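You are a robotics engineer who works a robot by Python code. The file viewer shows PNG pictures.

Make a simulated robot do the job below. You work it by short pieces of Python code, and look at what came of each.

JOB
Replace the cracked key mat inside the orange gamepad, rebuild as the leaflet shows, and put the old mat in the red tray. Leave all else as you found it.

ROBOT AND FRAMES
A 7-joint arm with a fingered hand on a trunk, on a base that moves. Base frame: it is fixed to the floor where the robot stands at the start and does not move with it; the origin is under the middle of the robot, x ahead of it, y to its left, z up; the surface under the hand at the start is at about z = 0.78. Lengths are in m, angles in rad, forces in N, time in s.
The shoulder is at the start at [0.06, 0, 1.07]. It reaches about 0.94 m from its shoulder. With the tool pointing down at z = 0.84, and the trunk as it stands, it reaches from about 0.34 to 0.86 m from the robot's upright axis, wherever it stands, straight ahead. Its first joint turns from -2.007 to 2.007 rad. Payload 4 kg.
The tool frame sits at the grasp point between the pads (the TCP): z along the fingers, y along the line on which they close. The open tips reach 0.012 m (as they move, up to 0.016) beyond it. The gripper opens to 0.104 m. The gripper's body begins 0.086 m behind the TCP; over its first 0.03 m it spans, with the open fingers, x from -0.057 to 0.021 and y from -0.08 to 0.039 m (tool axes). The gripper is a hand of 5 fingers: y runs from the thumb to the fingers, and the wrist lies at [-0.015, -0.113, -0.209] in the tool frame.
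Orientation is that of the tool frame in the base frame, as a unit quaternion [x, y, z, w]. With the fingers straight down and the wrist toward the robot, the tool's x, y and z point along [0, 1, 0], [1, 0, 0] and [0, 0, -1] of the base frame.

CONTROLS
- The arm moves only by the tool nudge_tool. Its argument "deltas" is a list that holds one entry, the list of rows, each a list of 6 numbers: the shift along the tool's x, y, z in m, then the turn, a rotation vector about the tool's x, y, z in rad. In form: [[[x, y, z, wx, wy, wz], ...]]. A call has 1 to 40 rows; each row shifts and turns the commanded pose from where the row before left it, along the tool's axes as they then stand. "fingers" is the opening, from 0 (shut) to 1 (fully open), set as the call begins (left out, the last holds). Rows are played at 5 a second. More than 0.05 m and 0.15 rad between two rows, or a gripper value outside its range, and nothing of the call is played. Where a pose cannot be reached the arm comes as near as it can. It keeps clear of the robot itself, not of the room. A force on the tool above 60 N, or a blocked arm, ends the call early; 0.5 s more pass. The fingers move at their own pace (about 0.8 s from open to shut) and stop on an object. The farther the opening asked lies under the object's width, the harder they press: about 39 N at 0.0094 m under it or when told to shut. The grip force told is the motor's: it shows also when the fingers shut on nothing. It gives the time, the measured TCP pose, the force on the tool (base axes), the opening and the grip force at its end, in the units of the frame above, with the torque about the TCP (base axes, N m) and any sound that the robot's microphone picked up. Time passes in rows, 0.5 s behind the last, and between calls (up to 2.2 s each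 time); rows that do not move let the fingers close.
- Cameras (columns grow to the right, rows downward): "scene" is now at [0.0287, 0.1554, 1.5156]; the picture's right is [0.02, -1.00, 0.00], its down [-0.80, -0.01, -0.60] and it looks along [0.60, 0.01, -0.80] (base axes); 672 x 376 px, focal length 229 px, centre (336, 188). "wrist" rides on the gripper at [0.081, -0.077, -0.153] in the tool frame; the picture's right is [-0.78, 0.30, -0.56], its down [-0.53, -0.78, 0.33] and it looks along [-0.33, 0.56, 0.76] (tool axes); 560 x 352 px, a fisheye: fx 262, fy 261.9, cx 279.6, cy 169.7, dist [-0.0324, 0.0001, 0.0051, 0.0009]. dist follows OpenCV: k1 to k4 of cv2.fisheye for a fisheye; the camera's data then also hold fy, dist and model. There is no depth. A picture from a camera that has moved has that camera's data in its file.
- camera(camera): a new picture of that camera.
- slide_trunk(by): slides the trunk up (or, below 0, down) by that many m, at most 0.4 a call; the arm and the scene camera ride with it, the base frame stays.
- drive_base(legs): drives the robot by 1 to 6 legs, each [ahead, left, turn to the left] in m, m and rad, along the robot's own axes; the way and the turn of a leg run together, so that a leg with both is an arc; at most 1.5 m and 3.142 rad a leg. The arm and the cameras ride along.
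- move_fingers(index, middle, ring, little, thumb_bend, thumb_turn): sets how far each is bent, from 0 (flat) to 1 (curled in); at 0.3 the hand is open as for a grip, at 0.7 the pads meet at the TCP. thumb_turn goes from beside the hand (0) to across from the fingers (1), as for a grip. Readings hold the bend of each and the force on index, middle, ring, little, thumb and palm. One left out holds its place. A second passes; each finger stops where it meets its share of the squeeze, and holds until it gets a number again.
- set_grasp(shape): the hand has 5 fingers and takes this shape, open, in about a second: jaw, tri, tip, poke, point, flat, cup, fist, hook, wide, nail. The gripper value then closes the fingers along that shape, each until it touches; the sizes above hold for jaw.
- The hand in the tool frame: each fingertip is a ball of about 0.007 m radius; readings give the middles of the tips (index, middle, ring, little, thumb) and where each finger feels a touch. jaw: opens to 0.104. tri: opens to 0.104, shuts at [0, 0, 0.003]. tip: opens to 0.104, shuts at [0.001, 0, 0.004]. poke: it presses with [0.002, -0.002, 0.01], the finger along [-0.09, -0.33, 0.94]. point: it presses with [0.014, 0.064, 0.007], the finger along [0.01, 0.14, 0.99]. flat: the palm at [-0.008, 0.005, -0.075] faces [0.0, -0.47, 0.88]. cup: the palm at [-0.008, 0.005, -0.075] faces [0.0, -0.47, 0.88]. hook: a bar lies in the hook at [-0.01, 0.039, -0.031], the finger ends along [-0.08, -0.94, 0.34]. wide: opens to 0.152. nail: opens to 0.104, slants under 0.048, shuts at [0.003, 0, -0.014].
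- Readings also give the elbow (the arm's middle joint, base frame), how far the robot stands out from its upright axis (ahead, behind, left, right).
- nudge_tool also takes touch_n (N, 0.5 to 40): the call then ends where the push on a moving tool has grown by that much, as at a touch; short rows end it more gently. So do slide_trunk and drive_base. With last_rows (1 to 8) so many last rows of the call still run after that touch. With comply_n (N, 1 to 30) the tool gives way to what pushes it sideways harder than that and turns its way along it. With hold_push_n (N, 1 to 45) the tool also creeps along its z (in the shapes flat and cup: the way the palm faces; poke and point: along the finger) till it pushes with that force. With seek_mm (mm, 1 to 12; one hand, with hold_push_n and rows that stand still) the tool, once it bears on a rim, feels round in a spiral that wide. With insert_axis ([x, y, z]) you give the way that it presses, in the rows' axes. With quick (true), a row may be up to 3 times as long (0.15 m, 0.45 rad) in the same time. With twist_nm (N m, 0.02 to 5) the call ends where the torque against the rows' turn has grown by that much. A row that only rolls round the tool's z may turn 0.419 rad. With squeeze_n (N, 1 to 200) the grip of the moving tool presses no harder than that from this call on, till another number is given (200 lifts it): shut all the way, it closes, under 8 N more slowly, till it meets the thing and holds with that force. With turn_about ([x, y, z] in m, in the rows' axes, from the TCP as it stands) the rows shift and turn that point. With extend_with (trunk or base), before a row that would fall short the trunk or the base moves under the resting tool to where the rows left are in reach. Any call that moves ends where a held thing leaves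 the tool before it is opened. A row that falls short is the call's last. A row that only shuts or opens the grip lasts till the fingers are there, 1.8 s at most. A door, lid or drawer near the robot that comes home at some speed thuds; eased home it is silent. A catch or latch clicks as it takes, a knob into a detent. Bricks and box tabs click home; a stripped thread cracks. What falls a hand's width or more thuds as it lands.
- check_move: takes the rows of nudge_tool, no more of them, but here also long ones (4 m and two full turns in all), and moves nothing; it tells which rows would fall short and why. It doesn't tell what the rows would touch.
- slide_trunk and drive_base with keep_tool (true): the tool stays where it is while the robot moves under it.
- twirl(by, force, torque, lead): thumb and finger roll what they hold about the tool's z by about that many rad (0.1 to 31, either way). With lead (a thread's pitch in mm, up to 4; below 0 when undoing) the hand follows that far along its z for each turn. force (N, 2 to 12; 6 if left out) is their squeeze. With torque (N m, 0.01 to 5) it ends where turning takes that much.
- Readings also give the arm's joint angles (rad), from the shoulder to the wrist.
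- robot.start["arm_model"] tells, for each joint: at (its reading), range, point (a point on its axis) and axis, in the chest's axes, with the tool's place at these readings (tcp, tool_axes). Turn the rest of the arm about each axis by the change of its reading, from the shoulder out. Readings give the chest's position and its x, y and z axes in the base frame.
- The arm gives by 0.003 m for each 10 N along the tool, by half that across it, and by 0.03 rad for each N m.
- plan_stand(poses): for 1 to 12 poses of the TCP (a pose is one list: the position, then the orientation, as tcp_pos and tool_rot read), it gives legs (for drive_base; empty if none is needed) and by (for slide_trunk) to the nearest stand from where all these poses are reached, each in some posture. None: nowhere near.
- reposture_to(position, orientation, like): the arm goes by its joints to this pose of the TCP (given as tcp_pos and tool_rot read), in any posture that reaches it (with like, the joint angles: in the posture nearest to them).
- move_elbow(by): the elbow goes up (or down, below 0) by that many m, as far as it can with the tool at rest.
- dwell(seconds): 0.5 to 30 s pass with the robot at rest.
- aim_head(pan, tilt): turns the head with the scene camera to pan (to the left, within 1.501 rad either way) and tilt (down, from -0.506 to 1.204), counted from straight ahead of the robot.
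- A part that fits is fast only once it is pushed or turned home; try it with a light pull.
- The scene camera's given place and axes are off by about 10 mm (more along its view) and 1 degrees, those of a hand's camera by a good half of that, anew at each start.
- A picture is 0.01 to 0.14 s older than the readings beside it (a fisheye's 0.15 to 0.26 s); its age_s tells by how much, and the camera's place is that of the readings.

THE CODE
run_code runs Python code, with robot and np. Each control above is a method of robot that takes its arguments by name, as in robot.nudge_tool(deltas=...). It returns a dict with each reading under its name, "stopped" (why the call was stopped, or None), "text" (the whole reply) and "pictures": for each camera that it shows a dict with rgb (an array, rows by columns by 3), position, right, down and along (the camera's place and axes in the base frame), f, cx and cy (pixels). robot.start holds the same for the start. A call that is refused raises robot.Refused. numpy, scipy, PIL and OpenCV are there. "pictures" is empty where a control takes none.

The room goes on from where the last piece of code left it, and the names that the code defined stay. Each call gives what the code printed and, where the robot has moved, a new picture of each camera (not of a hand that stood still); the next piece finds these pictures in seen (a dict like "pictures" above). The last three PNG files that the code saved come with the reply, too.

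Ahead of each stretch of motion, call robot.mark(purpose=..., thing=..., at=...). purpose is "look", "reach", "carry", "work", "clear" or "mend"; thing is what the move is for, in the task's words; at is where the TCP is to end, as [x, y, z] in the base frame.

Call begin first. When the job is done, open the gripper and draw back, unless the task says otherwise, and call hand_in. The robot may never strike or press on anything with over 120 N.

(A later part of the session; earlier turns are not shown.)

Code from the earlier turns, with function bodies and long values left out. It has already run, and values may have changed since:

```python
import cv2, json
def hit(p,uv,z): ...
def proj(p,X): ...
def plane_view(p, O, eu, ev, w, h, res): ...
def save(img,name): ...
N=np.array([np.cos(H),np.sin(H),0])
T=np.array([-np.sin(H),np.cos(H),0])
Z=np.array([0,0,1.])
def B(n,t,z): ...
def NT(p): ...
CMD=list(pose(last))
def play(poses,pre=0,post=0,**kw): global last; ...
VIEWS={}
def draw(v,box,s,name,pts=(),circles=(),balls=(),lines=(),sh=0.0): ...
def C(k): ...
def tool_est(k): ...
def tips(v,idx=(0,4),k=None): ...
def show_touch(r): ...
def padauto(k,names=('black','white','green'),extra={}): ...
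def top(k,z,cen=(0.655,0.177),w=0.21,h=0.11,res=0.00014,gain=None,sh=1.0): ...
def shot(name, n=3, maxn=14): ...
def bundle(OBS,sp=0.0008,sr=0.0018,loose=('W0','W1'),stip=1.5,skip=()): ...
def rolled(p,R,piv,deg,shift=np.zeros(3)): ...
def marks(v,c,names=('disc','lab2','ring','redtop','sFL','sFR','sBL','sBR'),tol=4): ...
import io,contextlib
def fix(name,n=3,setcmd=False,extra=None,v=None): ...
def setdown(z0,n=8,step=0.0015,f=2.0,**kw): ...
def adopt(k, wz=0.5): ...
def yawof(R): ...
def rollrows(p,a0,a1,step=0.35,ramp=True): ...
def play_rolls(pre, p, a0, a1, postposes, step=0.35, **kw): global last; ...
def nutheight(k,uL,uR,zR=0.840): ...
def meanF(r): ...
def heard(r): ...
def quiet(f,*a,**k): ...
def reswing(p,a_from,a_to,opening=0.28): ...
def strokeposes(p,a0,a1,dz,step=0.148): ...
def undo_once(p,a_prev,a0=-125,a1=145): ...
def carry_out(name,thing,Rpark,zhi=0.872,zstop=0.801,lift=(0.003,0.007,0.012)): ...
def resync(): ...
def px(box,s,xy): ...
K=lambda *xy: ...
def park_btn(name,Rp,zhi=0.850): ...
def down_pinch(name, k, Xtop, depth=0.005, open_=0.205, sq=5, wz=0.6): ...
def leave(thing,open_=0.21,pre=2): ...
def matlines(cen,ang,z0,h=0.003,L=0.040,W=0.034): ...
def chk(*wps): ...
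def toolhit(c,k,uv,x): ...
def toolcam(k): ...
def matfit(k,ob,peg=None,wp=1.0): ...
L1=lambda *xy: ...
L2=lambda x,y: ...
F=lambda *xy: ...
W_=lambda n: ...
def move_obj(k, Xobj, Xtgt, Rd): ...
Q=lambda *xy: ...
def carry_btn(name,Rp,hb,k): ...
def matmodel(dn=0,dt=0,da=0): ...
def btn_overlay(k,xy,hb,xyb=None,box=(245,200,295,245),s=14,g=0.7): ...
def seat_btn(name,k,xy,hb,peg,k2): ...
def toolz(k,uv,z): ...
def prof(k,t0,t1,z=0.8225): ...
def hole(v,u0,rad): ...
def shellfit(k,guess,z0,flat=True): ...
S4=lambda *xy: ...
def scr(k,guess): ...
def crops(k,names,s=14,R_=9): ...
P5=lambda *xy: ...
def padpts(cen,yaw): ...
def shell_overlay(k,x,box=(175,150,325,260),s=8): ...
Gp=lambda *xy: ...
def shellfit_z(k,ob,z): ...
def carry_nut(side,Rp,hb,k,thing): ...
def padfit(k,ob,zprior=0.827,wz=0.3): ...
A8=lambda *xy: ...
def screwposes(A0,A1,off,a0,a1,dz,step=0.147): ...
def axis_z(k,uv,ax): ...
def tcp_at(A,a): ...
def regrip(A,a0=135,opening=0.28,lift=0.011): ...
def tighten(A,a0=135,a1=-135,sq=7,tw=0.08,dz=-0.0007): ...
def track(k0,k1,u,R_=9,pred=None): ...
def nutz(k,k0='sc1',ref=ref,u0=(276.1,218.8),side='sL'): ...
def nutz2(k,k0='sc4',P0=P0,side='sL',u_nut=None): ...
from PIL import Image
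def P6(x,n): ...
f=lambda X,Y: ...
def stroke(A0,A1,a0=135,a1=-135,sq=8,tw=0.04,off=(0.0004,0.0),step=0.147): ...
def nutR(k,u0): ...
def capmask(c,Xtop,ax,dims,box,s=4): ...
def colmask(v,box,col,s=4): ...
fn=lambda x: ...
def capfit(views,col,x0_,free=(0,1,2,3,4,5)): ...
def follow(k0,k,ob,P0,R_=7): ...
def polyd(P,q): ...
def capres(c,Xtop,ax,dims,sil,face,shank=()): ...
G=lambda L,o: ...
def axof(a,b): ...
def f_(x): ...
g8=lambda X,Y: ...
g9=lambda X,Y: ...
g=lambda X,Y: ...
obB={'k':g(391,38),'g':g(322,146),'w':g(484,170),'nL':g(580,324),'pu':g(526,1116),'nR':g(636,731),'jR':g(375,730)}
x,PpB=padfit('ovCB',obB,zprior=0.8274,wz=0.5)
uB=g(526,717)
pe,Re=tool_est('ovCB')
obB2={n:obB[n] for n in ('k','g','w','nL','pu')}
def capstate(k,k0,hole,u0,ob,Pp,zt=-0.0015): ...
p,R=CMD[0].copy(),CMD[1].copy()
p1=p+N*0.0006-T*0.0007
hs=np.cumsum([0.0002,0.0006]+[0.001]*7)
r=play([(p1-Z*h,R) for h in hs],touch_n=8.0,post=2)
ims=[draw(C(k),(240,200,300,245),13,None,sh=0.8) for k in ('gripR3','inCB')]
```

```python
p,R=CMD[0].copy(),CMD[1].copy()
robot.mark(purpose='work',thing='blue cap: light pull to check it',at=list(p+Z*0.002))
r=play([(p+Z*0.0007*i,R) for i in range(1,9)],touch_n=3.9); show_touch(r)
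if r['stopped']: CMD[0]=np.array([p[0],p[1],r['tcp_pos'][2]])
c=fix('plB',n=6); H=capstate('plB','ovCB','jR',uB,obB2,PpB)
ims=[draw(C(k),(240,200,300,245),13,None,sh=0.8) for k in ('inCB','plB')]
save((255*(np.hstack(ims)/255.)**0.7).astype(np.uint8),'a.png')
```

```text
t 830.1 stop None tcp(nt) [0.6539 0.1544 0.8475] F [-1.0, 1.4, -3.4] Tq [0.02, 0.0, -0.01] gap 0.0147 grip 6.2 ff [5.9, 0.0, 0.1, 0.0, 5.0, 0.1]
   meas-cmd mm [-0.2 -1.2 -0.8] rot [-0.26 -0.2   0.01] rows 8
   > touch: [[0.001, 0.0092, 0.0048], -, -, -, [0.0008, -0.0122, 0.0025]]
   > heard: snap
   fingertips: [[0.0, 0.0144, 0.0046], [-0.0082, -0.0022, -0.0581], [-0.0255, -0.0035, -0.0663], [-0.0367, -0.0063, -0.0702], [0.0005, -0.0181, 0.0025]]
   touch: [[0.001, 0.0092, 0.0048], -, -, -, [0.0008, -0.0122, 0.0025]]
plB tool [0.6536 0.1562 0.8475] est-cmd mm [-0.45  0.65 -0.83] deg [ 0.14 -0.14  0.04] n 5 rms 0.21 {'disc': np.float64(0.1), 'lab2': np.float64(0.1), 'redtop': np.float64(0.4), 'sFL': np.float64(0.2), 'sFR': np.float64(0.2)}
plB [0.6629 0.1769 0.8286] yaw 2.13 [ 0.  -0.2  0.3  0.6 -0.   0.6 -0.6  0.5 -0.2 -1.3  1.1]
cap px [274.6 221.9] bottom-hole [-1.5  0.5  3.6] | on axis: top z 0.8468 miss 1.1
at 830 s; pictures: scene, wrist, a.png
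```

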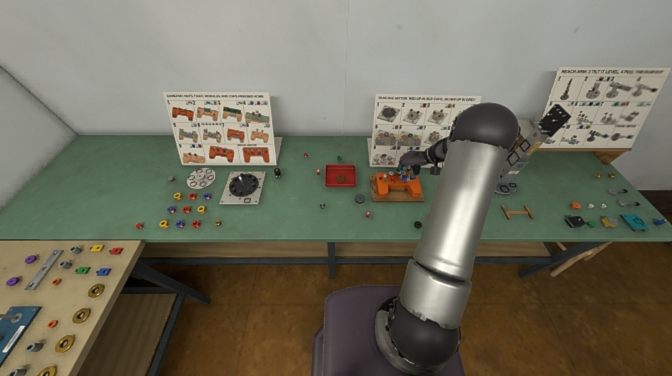

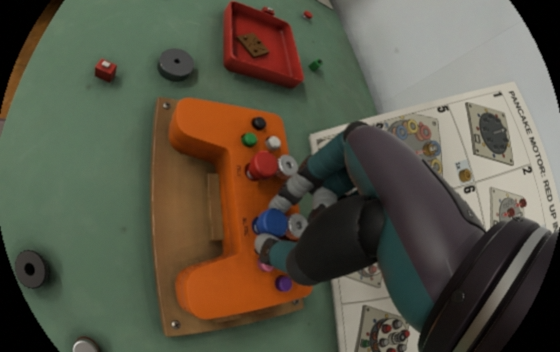

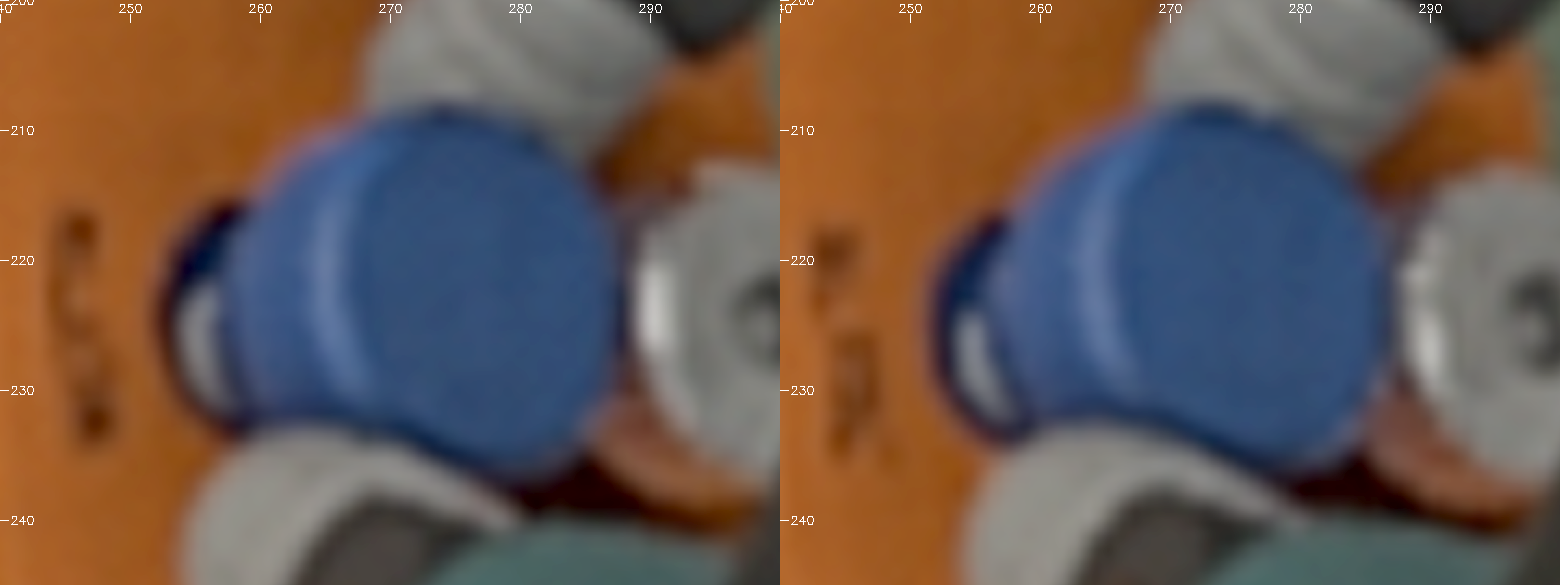

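```python
p,R=CMD[0].copy(),CMD[1].copy()
robot.mark(purpose='mend',thing='gamepad: set it back in the cradle',at=list(p-Z*0.006))
r=play([(p-Z*h,R) for h in (0.001,0.0022,0.0034,0.0044,0.0053,0.006,0.0066)],post=2); show_touch(r)
c=fix('dnB',n=6); H=capstate('dnB','ovCB','jR',uB,obB2,PpB)
ims=[draw(C(k),(240,200,300,245),13,None,sh=0.8) for k in ('inCB','dnB')]
save((255*(np.hstack(ims)/255.)**0.7).astype(np.uint8),'a.png')
# history of the right stem in its hole
ks=['gripR3','preNL','tw1','tw2','s1','atNR','preS','ovN1','sc1','sr2','sr3','sr4','sr5','ovCR']
ims=[]
for k in ks:
    c_=C(k); im=plane_view(c_,B(0.6517,0.154,0.829),-T,-N,0.03,0.03,0.00013); im=np.ascontiguousarray((255*(im/255.)**0.7).astype(np.uint8)); cv2.putText(im,'%s %.0f y%.0f'%(k,VIEWS[k]['read']['time'],yawof(VIEWS[k]['meas'][1])),(3,15),0,0.5,(255,255,255),1); ims.append(im)
save(np.vstack([np.hstack(ims[:7]),np.hstack(ims[7:])]),'b.png')
```

```text
t 831.9 stop None tcp(nt) [0.654  0.1525 0.8417] F [0.3, 0.5, 0.8] Tq [0.04, 0.0, -0.01] gap 0.0147 grip 5.5 ff [5.8, 0.1, 0.0, 0.1, 5.6, 0.0]
   meas-cmd mm [-0.  -3.1  0. ] rot [-0.26 -0.2   0.01] rows 9
   > mean force: [-0.25, -0.22, 0.78]
   > touch: [[0.0016, 0.0088, 0.0043], -, -, -, [0.0001, -0.012, 0.0032]]
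   fingertips: [[0.0, 0.012, 0.0032], [-0.0082, -0.0022, -0.0581], [-0.0255, -0.0035, -0.0663], [-0.0367, -0.0063, -0.0702], [0.0005, -0.0181, 0.0025]]
   touch: [[0.0016, 0.0088, 0.0043], -, -, -, [0.0001, -0.012, 0.0032]]
dnB tool [0.654  0.1556 0.8432] est-cmd mm [-0.06  0.04  1.51] deg [ 0.2  -0.19  0.05] n 5 rms 0.32 {'disc': np.float64(0.3), 'lab2': np.float64(0.1), 'redtop': np.float64(0.6), 'sFL': np.float64(0.3), 'sFR': np.float64(0.1)}
dnB [0.6619 0.1761 0.8279] yaw 1.07 [ 0.3 -0.2  0.2 -0.   0.2  0.1 -1.   0.5  0.2 -0.4  0.4]
cap px [275.1 222. ] bottom-hole [0.8 0.4 0.1] | on axis: top z 0.8456 miss 0.5
at 832 s; pictures: scene, wrist, a.png, b.png
```

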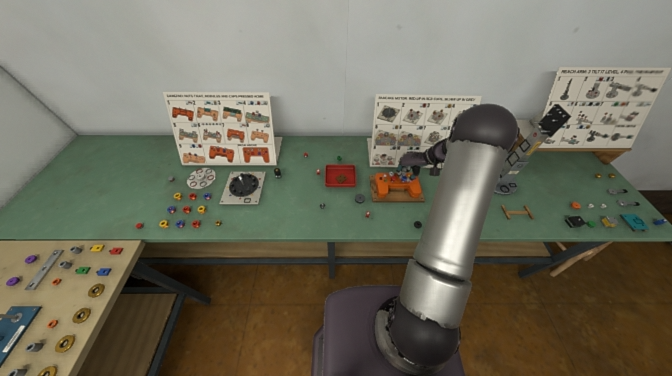

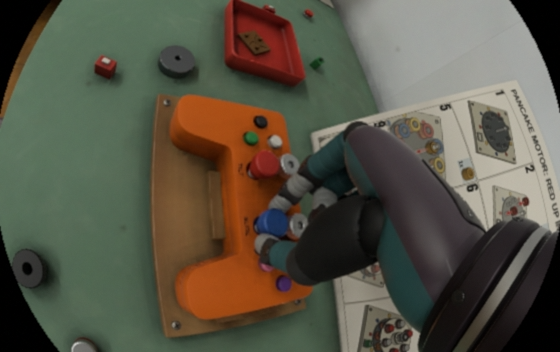

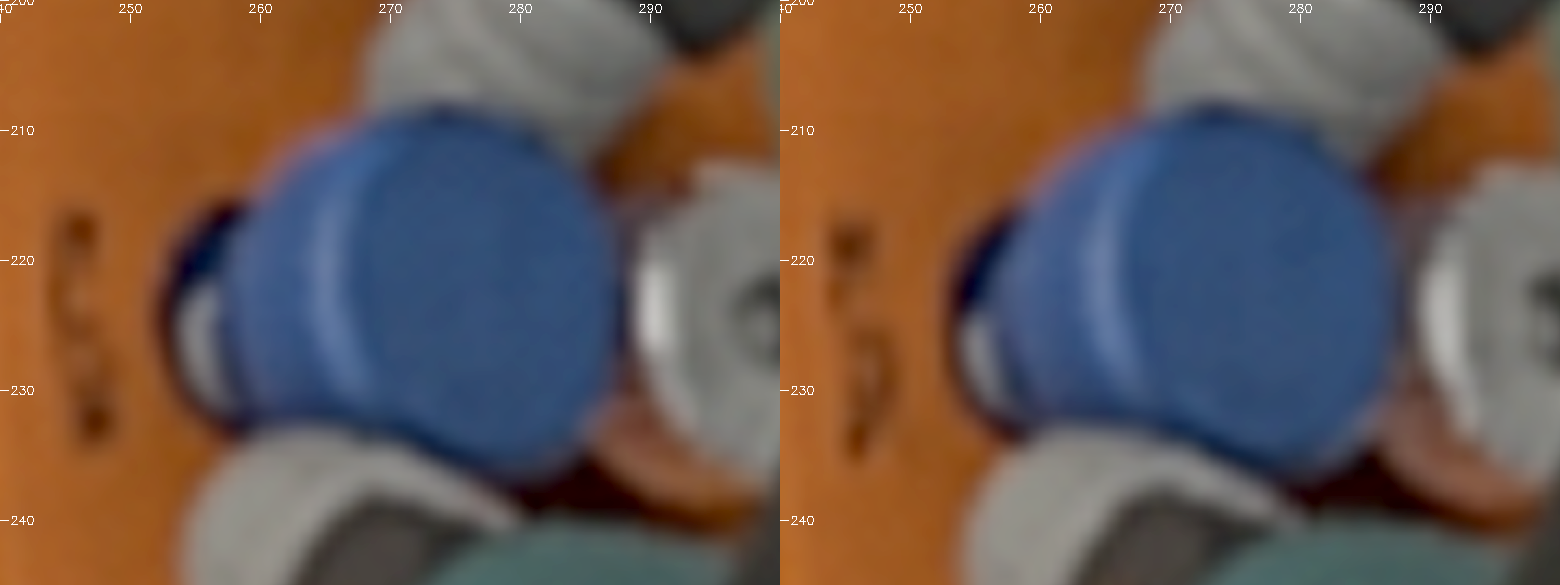

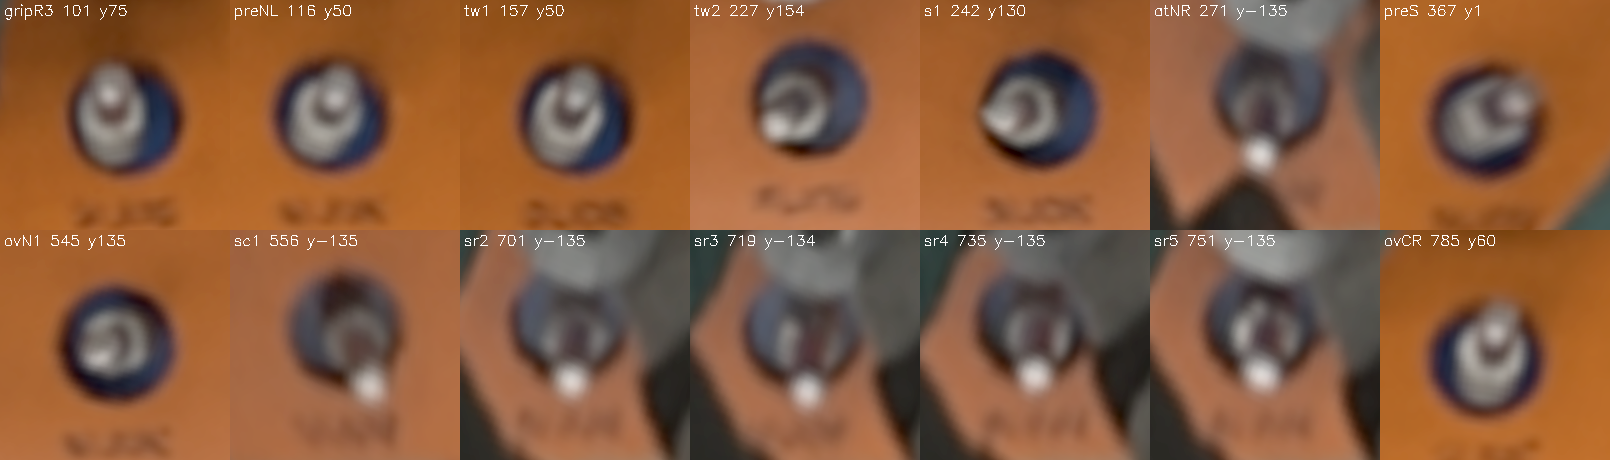

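```python
v=VIEWS['leaf']; print(v['rgb'].shape)
Image.fromarray(v['rgb']).resize((1680,1056),Image.LANCZOS).save('a.png')
Image.fromarray(VIEWS['padB']['rgb']).resize((1680,1056),Image.LANCZOS).save('b.png')
import os; print([f for f in os.listdir('.') if f.endswith('.png')])
```

```text
(352, 560, 3)
['a.png', 'c.png', 's.png', 'w.png', 'b.png']
at 832 s; pictures: a.png, b.png
```

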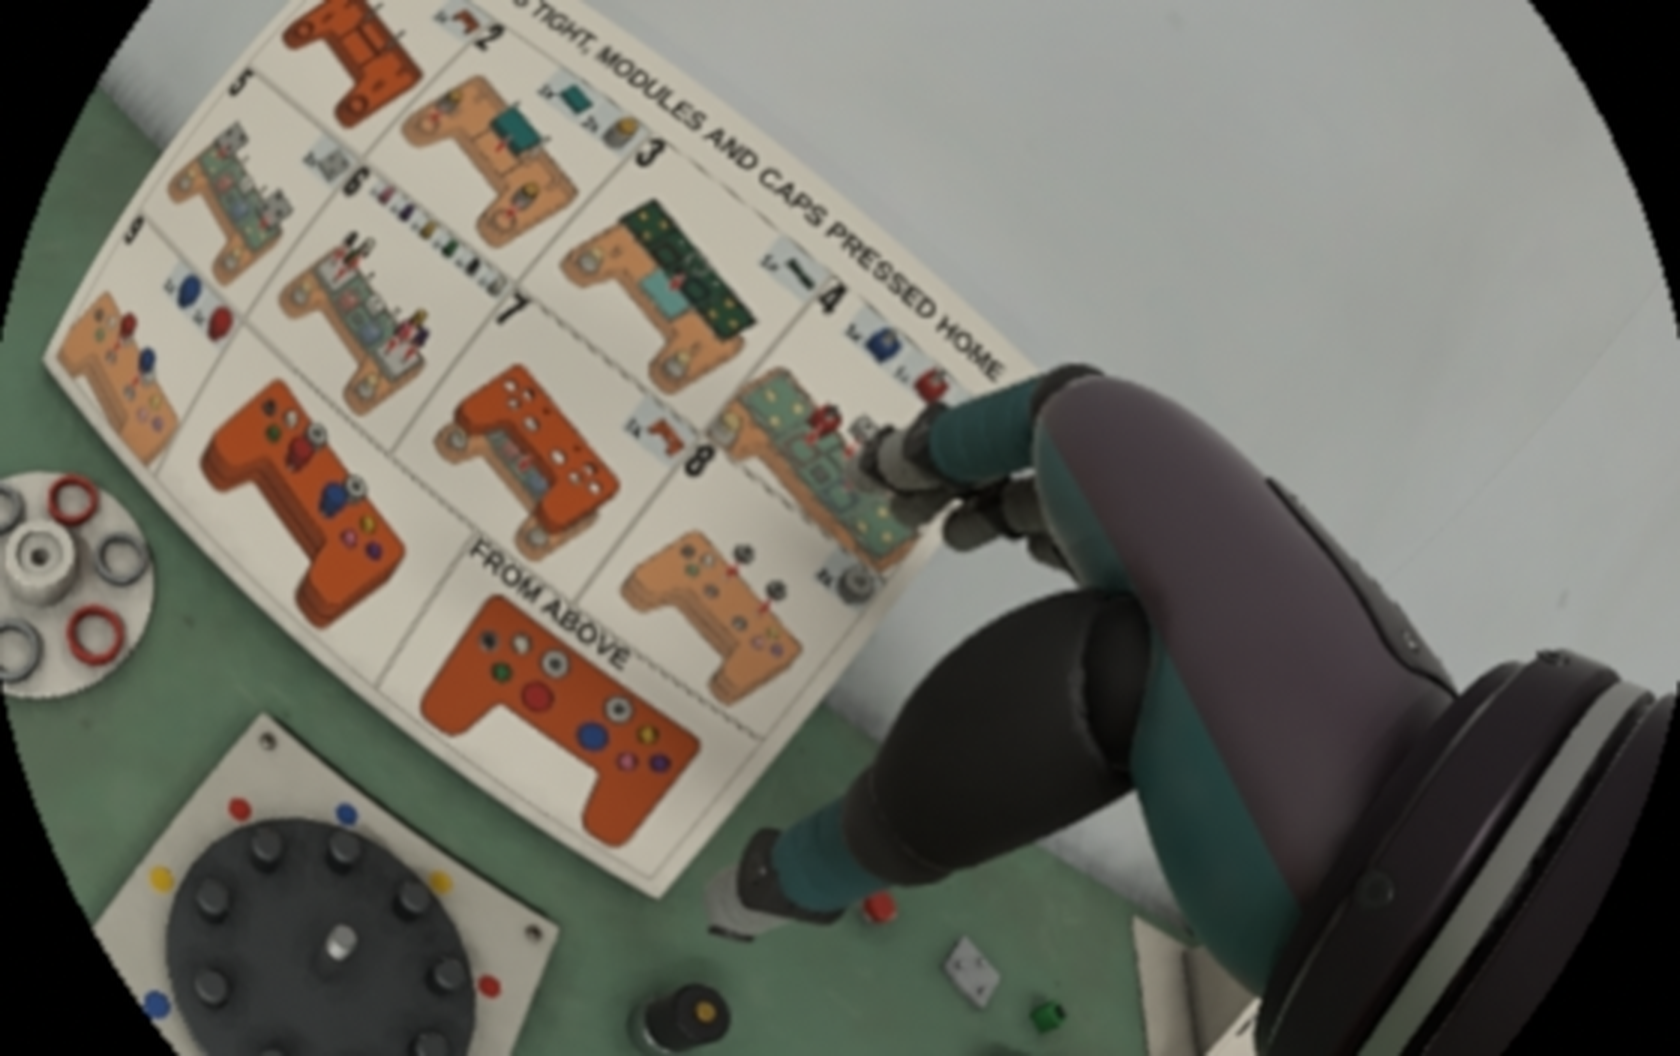

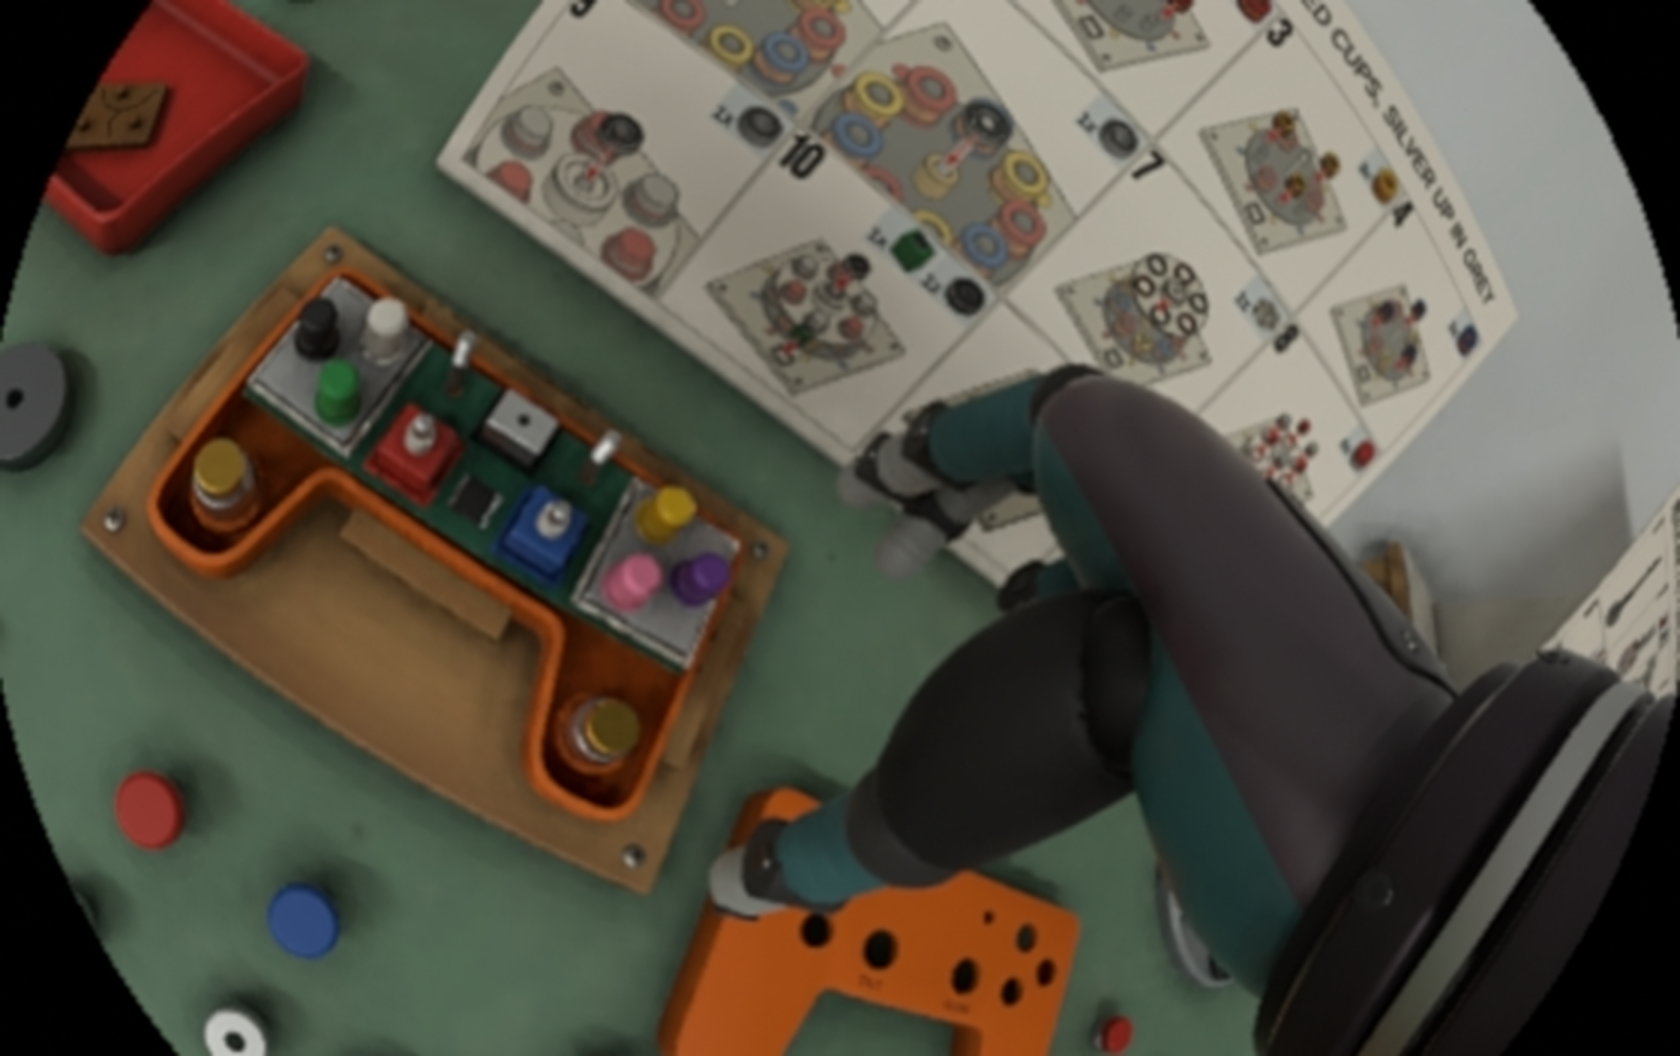

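```python
adopt('dnB',wz=0.6)
p,R=CMD[0].copy(),CMD[1].copy()
robot.mark(purpose='work',thing='blue cap and its module: press home',at=list(p+Z*0.014))
p1=p+R@np.array([-0.0015,-0.0019,0])
r=play([(p,R),(p-T*0.001,R),(p-T*0.001+Z*0.003,R),(p1+Z*0.012,R),(p1+Z*0.021,R),(p1+Z*0.024,R)],fingers=0.3)
r=robot.set_grasp(shape='poke'); last=r
r=play([(p1+Z*h,R) for h in (0.023,0.021,0.0195,0.0185)],post=2); show_touch(r)
c=fix('pkB',n=6)
draw(c,(220,150,320,290),8,'a.png',balls=tips(c,idx=(0,),k='pkB'))
```

```text
t 834.4 stop None tcp(nt) [0.6532 0.1503 0.8659] F [0.7, -0.8, 0.8] Tq [0.01, -0.02, -0.01] gap 0.0326 grip 0.0 ff [0.0, 0.0, 0.1, 0.0, 0.0, 0.1]
   meas-cmd mm [-1.1 -2.9 -0.7] rot [-0.26 -0.2   0.01] rows 6
t 837.3 stop None tcp(nt) [0.6534 0.1502 0.8599] F [-0.1, -0.5, 0.1] Tq [-0.02, 0.04, -0.02] gap 0.0 grip 0.0 ff [0.1, 0.1, 0.1, 0.0, 0.0, 0.0]
   meas-cmd mm [-0.9 -3.  -1.2] rot [-0.26 -0.2   0.01] rows 6
   > mean force: [-0.08, -0.02, 0.31]
   fingertips: [[0.0022, 0.0007, 0.0029], [-0.0085, -0.0036, -0.047], [-0.0253, -0.0071, -0.0555], [-0.0366, -0.0087, -0.0618], [0.0059, -0.0037, -0.0409]]
pkB tool [0.6547 0.1531 0.8611] est-cmd mm [ 0.38 -0.1  -0.02] deg [ 0.16 -0.19  0.06] n 6 rms 0.26 {'disc': np.float64(0.2), 'lab2': np.float64(0.2), 'ring': np.float64(0.3), 'redtop': np.float64(0.5), 'sFL': np.float64(0.2), 'sFR': np.float64(0.1)}
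at 837 s; pictures: scene, wrist, a.png
```

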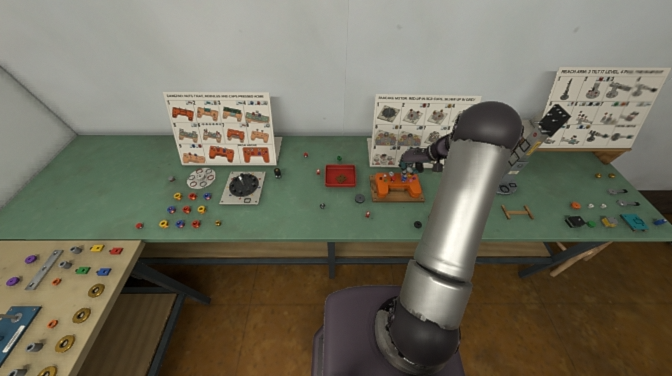

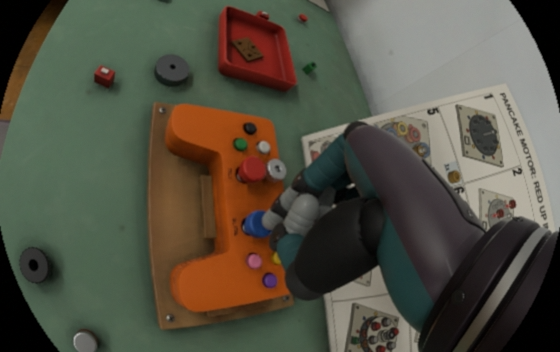

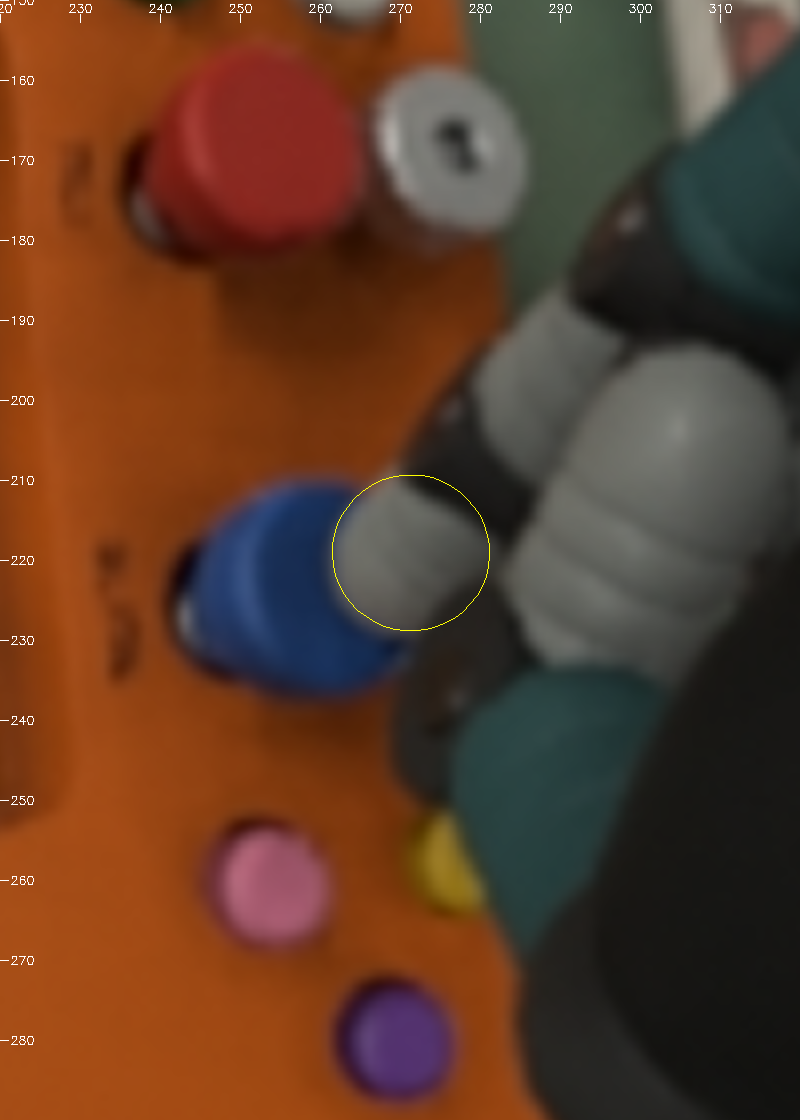

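```python
pe,Re=tool_est('pkB'); XB=hit(C('pkB'),(261.2,222.8),0.846); d=Re.T@(XB-pe); XR=hit(C('pkB'),(254.7,167.6),0.846); print(NT(XB),d.round(4),NT(XR))
p,R=CMD[0].copy(),CMD[1].copy()
p1=p+R@np.array([d[0]-0.0016,d[1]-0.0006,0]); print(NT(p1-p)*1000)
r=play([(p1-Z*0.002,R)]+[(p1-Z*(0.002+0.0015*i),R) for i in range(1,12)],touch_n=18); show_touch(r)
if r['stopped']: CMD[0]=np.array([p1[0],p1[1],r['tcp_pos'][2]])
print(heard(r))
c=fix('pkB2',n=6)
draw(c,(220,150,320,290),8,'a.png',balls=tips(c,idx=(0,),k='pkB2'))
```

```text
[0.6519 0.1542 0.846 ] [ 0.003  -0.0005  0.0151] [0.6515 0.1982 0.846 ]
[-1.7425 -0.2318  0.    ]
t 839.8 stop stopped in row 10: the force on the tool changed by as much as was asked; the commanded pose now lies on the row's line, as far along as the tool got tcp(nt) [0.655  0.1525 0.8549] F [-0.1, -0.3, 3.1] Tq [0.01, 0.05, -0.02] gap 0.0 grip 0.1 ff [3.5, 0.0, 0.0, 0.1, 0.1, 0.0]
   meas-cmd mm [0. 0. 0.] rot [-0.47 -0.05  0.01] rows 12
   > touch: [[0.0048, 0.0035, 0.0104], -, -, -, -]
   > heard: pop
   > stopped in row 10: the force on the tool changed by as much as was asked; the commanded pose now lies on the row's line, as far along as the tool got
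   fingertips: [[0.0013, -0.0005, 0.0034], [-0.0085, -0.0036, -0.047], [-0.0253, -0.0071, -0.0555], [-0.0366, -0.0087, -0.0618], [0.0059, -0.0037, -0.0409]]
   touch: [[0.0048, 0.0035, 0.0104], -, -, -, -]
['heard: pop']
pkB2 tool [0.6552 0.1548 0.8577] est-cmd mm [2.63 1.79 2.85] deg [ 0.47 -0.28  0.02] n 6 rms 0.26 {'disc': np.float64(0.3), 'lab2': np.float64(0.1), 'ring': np.float64(0.2), 'redtop': np.float64(0.5), 'sFL': np.float64(0.2), 'sFR': np.float64(0.1)}
at 840 s; pictures: scene, wrist, a.png
```

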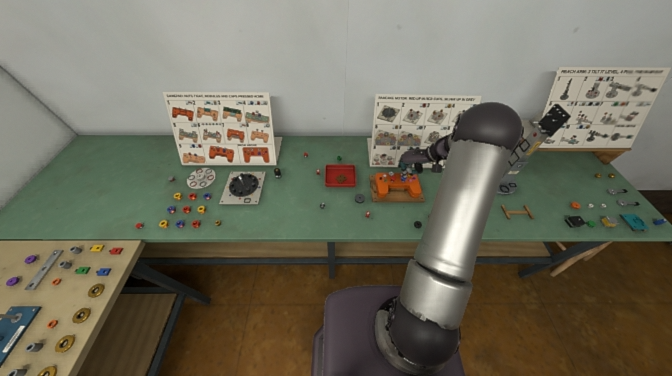

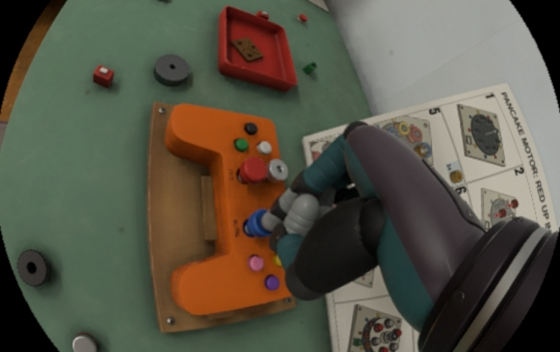

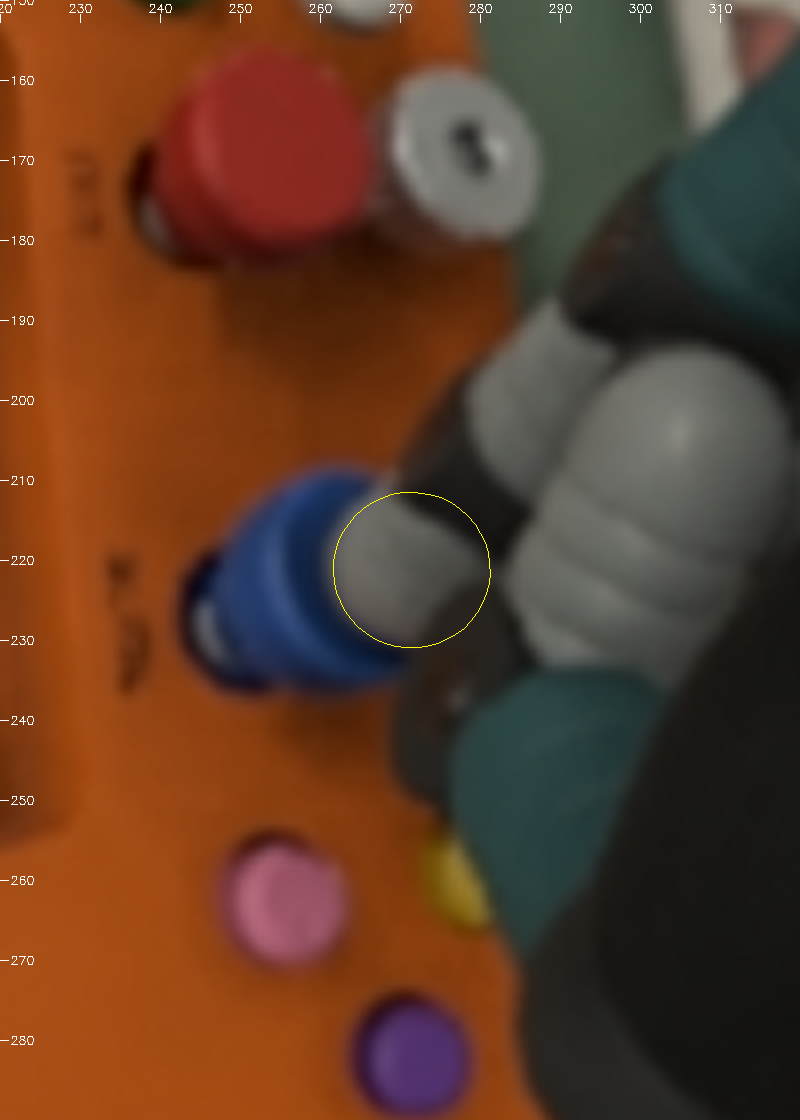

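```python
g=lambda X,Y:(220+X/8,150+Y/8)
obK={'nL':g(458,147),'pi':g(276,887),'pu':g(399,1045),'k':(251.3,128.3),'g':(241.0,144.3),'w':(264.2,146.6)}
xK,PK=padfit('pkB',obK,zprior=0.8275,wz=1.0)
ob2=follow('pkB','pkB2',obK,PK); xK2,PK2=padfit('pkB2',ob2,zprior=0.8275,wz=1.0)
ims=[];ims2=[]
for k,P_ in (('pkB',PK),('pkB2',PK2)):
    for L,h in ((ims,'jR'),(ims2,'jL')):
        u=proj(C(k),P_[h]); a=draw(C(k),(u[0]-12,u[1]-22,u[0]+30,u[1]+16),18,None,sh=0.8,lines=[[P_[h],P_[h]+Z*0.0187]],circles=[(P_[h]+Z*0.0187,0.0087)] )
        L.append((255*(a/255.)**0.65).astype(np.uint8))
save(np.hstack(ims),'a.png'); save(np.hstack(ims2),'b.png')
```

```text
pkB [0.6624 0.1761 0.8274] yaw 0.71 [-0.3  0.5 -0.2  0.2  0.3 -0.2 -0.1 -0.3  0.2 -0.6  0.1  0.3 -0.1]
pkB2 [0.6622 0.1762 0.8274] yaw 0.72 [-0.3  0.9 -0.   0.   0.2 -0.1 -0.2 -0.4  0.1 -0.7  0.3  0.2 -0.1]
at 840 s; pictures: a.png, b.png
```

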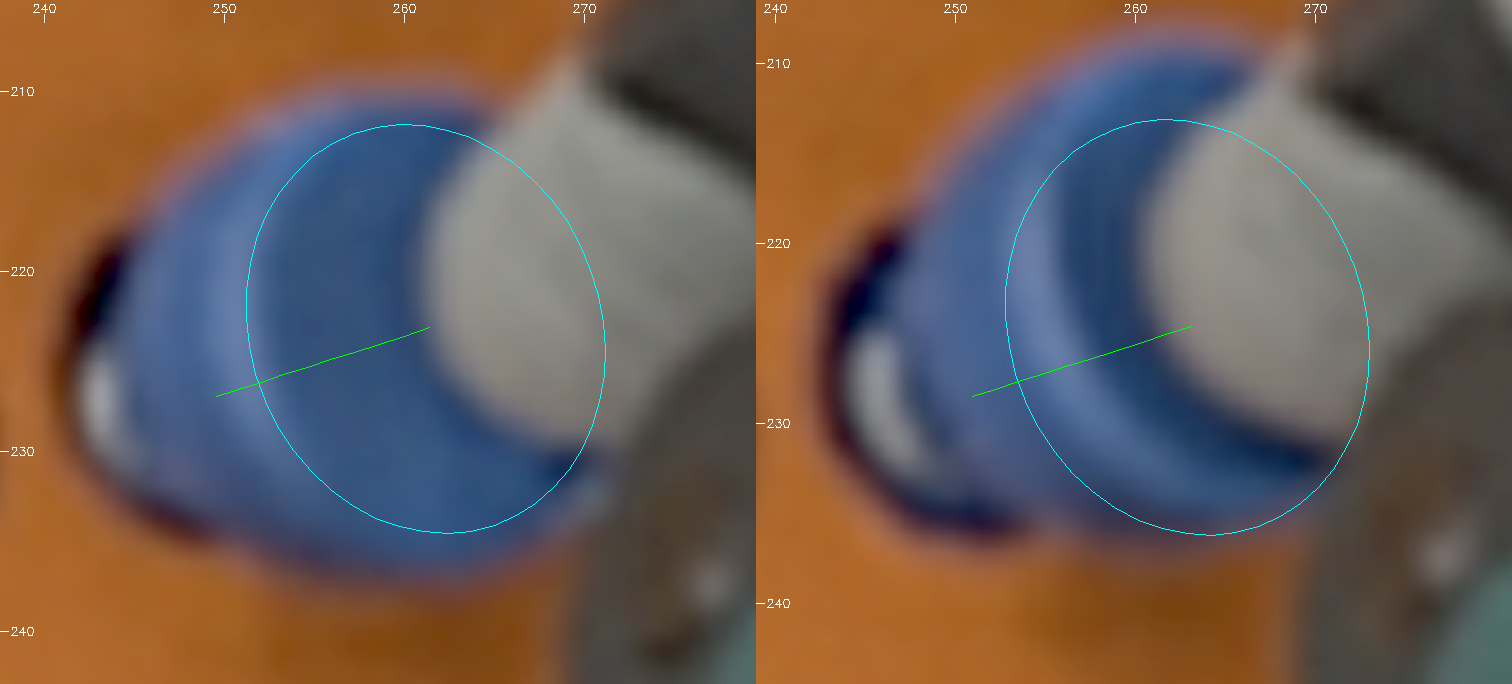

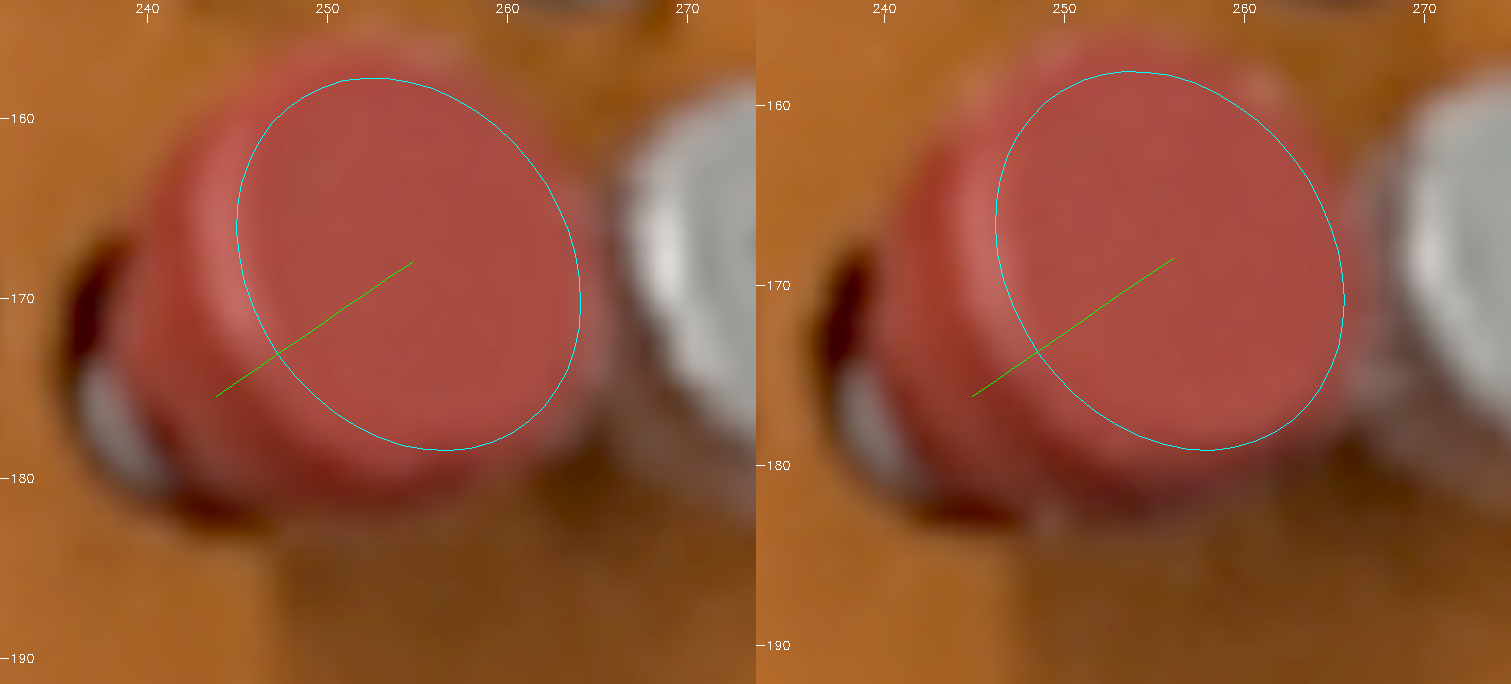

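```python
p,R=CMD[0].copy(),CMD[1].copy()
robot.mark(purpose='mend',thing='blue cap: straighten it and press it home',at=list(p-N*0.002-T*0.002))
p1=p-N*0.0020-T*0.0020
r=play([(p+(p1-p)*f,R) for f in (0.3,0.65,0.9,1.0)],post=2); show_touch(r)
def capview(k,h='jR',name='a.png'):
    c=fix(k,n=6); ob2=follow('pkB',k,obK,PK); x2,P_=padfit(k,ob2,zprior=0.8275,wz=1.0); ims=[]
    for hh in ('jR','jL'):
        u=proj(c,P_[hh]); a=draw(c,(u[0]-12,u[1]-22,u[0]+30,u[1]+16),18,None,sh=0.8,lines=[[P_[hh],P_[hh]+Z*0.0187]],circles=[(P_[hh]+Z*0.0187,0.0087)] )
        ims.append((255*(a/255.)**0.65).astype(np.uint8))
    save(np.hstack(ims),name); return P_
P_=capview('pkB3')
```

```text
t 841.5 stop None tcp(nt) [0.6536 0.1501 0.8565] F [-0.6, -0.4, 5.3] Tq [0.07, -0.02, 0.04] gap 0.0 grip 0.0 ff [5.7, 0.0, 0.0, 0.0, 0.0, 0.0]
   meas-cmd mm [ 3.  -0.9  1.6] rot [-0.6  -0.15 -0.1 ] rows 6
   > mean force: [-0.41, -0.19, 4.69]
   > touch: [[0.005, 0.0061, 0.0113], -, -, -, -]
   fingertips: [[0.0023, 0.0017, 0.0039], [-0.0085, -0.0036, -0.047], [-0.0253, -0.0071, -0.0555], [-0.0366, -0.0087, -0.0618], [0.0059, -0.0037, -0.0409]]
   touch: [[0.005, 0.0061, 0.0113], -, -, -, -]
pkB3 tool [0.6535 0.1526 0.8579] est-cmd mm [2.94 1.66 2.99] deg [ 0.45 -0.35  0.08] n 6 rms 0.27 {'disc': np.float64(0.1), 'lab2': np.float64(0.1), 'ring': np.float64(0.2), 'redtop': np.float64(0.6), 'sFL': np.float64(0.1), 'sFR': np.float64(0.1)}
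pkB3 [0.6624 0.1762 0.8274] yaw 0.70 [-0.4  0.5 -0.1  0.   0.3 -0.  -0.1 -0.3  0.3 -0.6  0.1  0.5 -0.1]
at 841 s; pictures: scene, wrist, a.png
```

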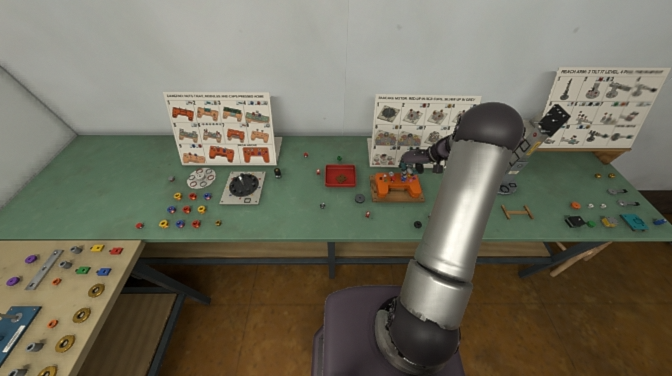

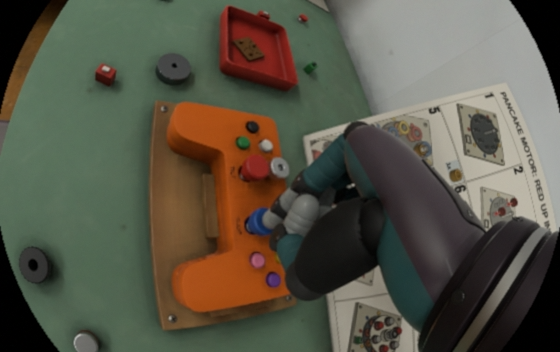

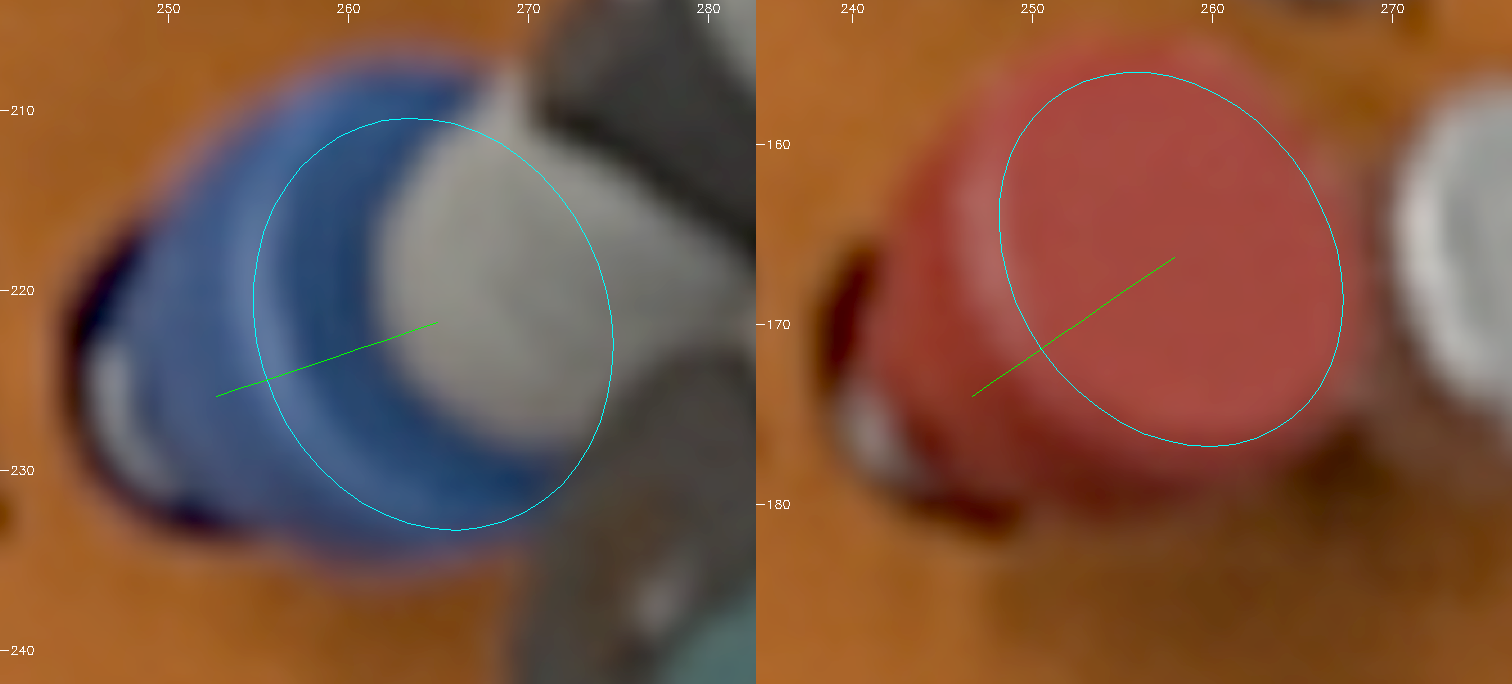

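```python
p,R=CMD[0].copy(),CMD[1].copy()
p1=p-N*0.0012-T*0.0013-Z*0.0016
r=play([(p+(p1-p)*f,R) for f in (0.3,0.6,0.85,1.0)],post=2); show_touch(r)
P_=capview('pkB4')
```

```text
t 843.2 stop None tcp(nt) [0.6531 0.1501 0.856 ] F [0.9, 2.3, 5.3] Tq [0.06, -0.01, -0.01] gap 0.0 grip 0.1 ff [5.8, 0.0, 0.0, 0.1, 0.0, 0.0]
   meas-cmd mm [3.7 0.4 2.7] rot [-0.71 -0.14 -0.1 ] rows 6
   > mean force: [0.83, 1.17, 7.05]
   > touch: [[0.0061, -0.0011, 0.0103], -, -, -, -]
   fingertips: [[0.0042, -0.0023, 0.0006], [-0.0085, -0.0036, -0.047], [-0.0253, -0.0071, -0.0555], [-0.0366, -0.0087, -0.0618], [0.0059, -0.0037, -0.0409]]
   touch: [[0.0061, -0.0011, 0.0103], -, -, -, -]
pkB4 tool [0.6532 0.1528 0.8578] est-cmd mm [3.87 3.09 4.54] deg [ 0.57 -0.41  0.06] n 6 rms 0.25 {'disc': np.float64(0.2), 'lab2': np.float64(0.1), 'ring': np.float64(0.2), 'redtop': np.float64(0.4), 'sFL': np.float64(0.3), 'sFR': np.float64(0.1)}
pkB4 [0.6622 0.1761 0.8274] yaw 0.67 [-0.3  0.6 -0.1 -0.1  0.3  0.1 -0.2 -0.2  0.3 -0.6  0.   0.3 -0.1]
at 843 s; pictures: scene, wrist, a.png
```

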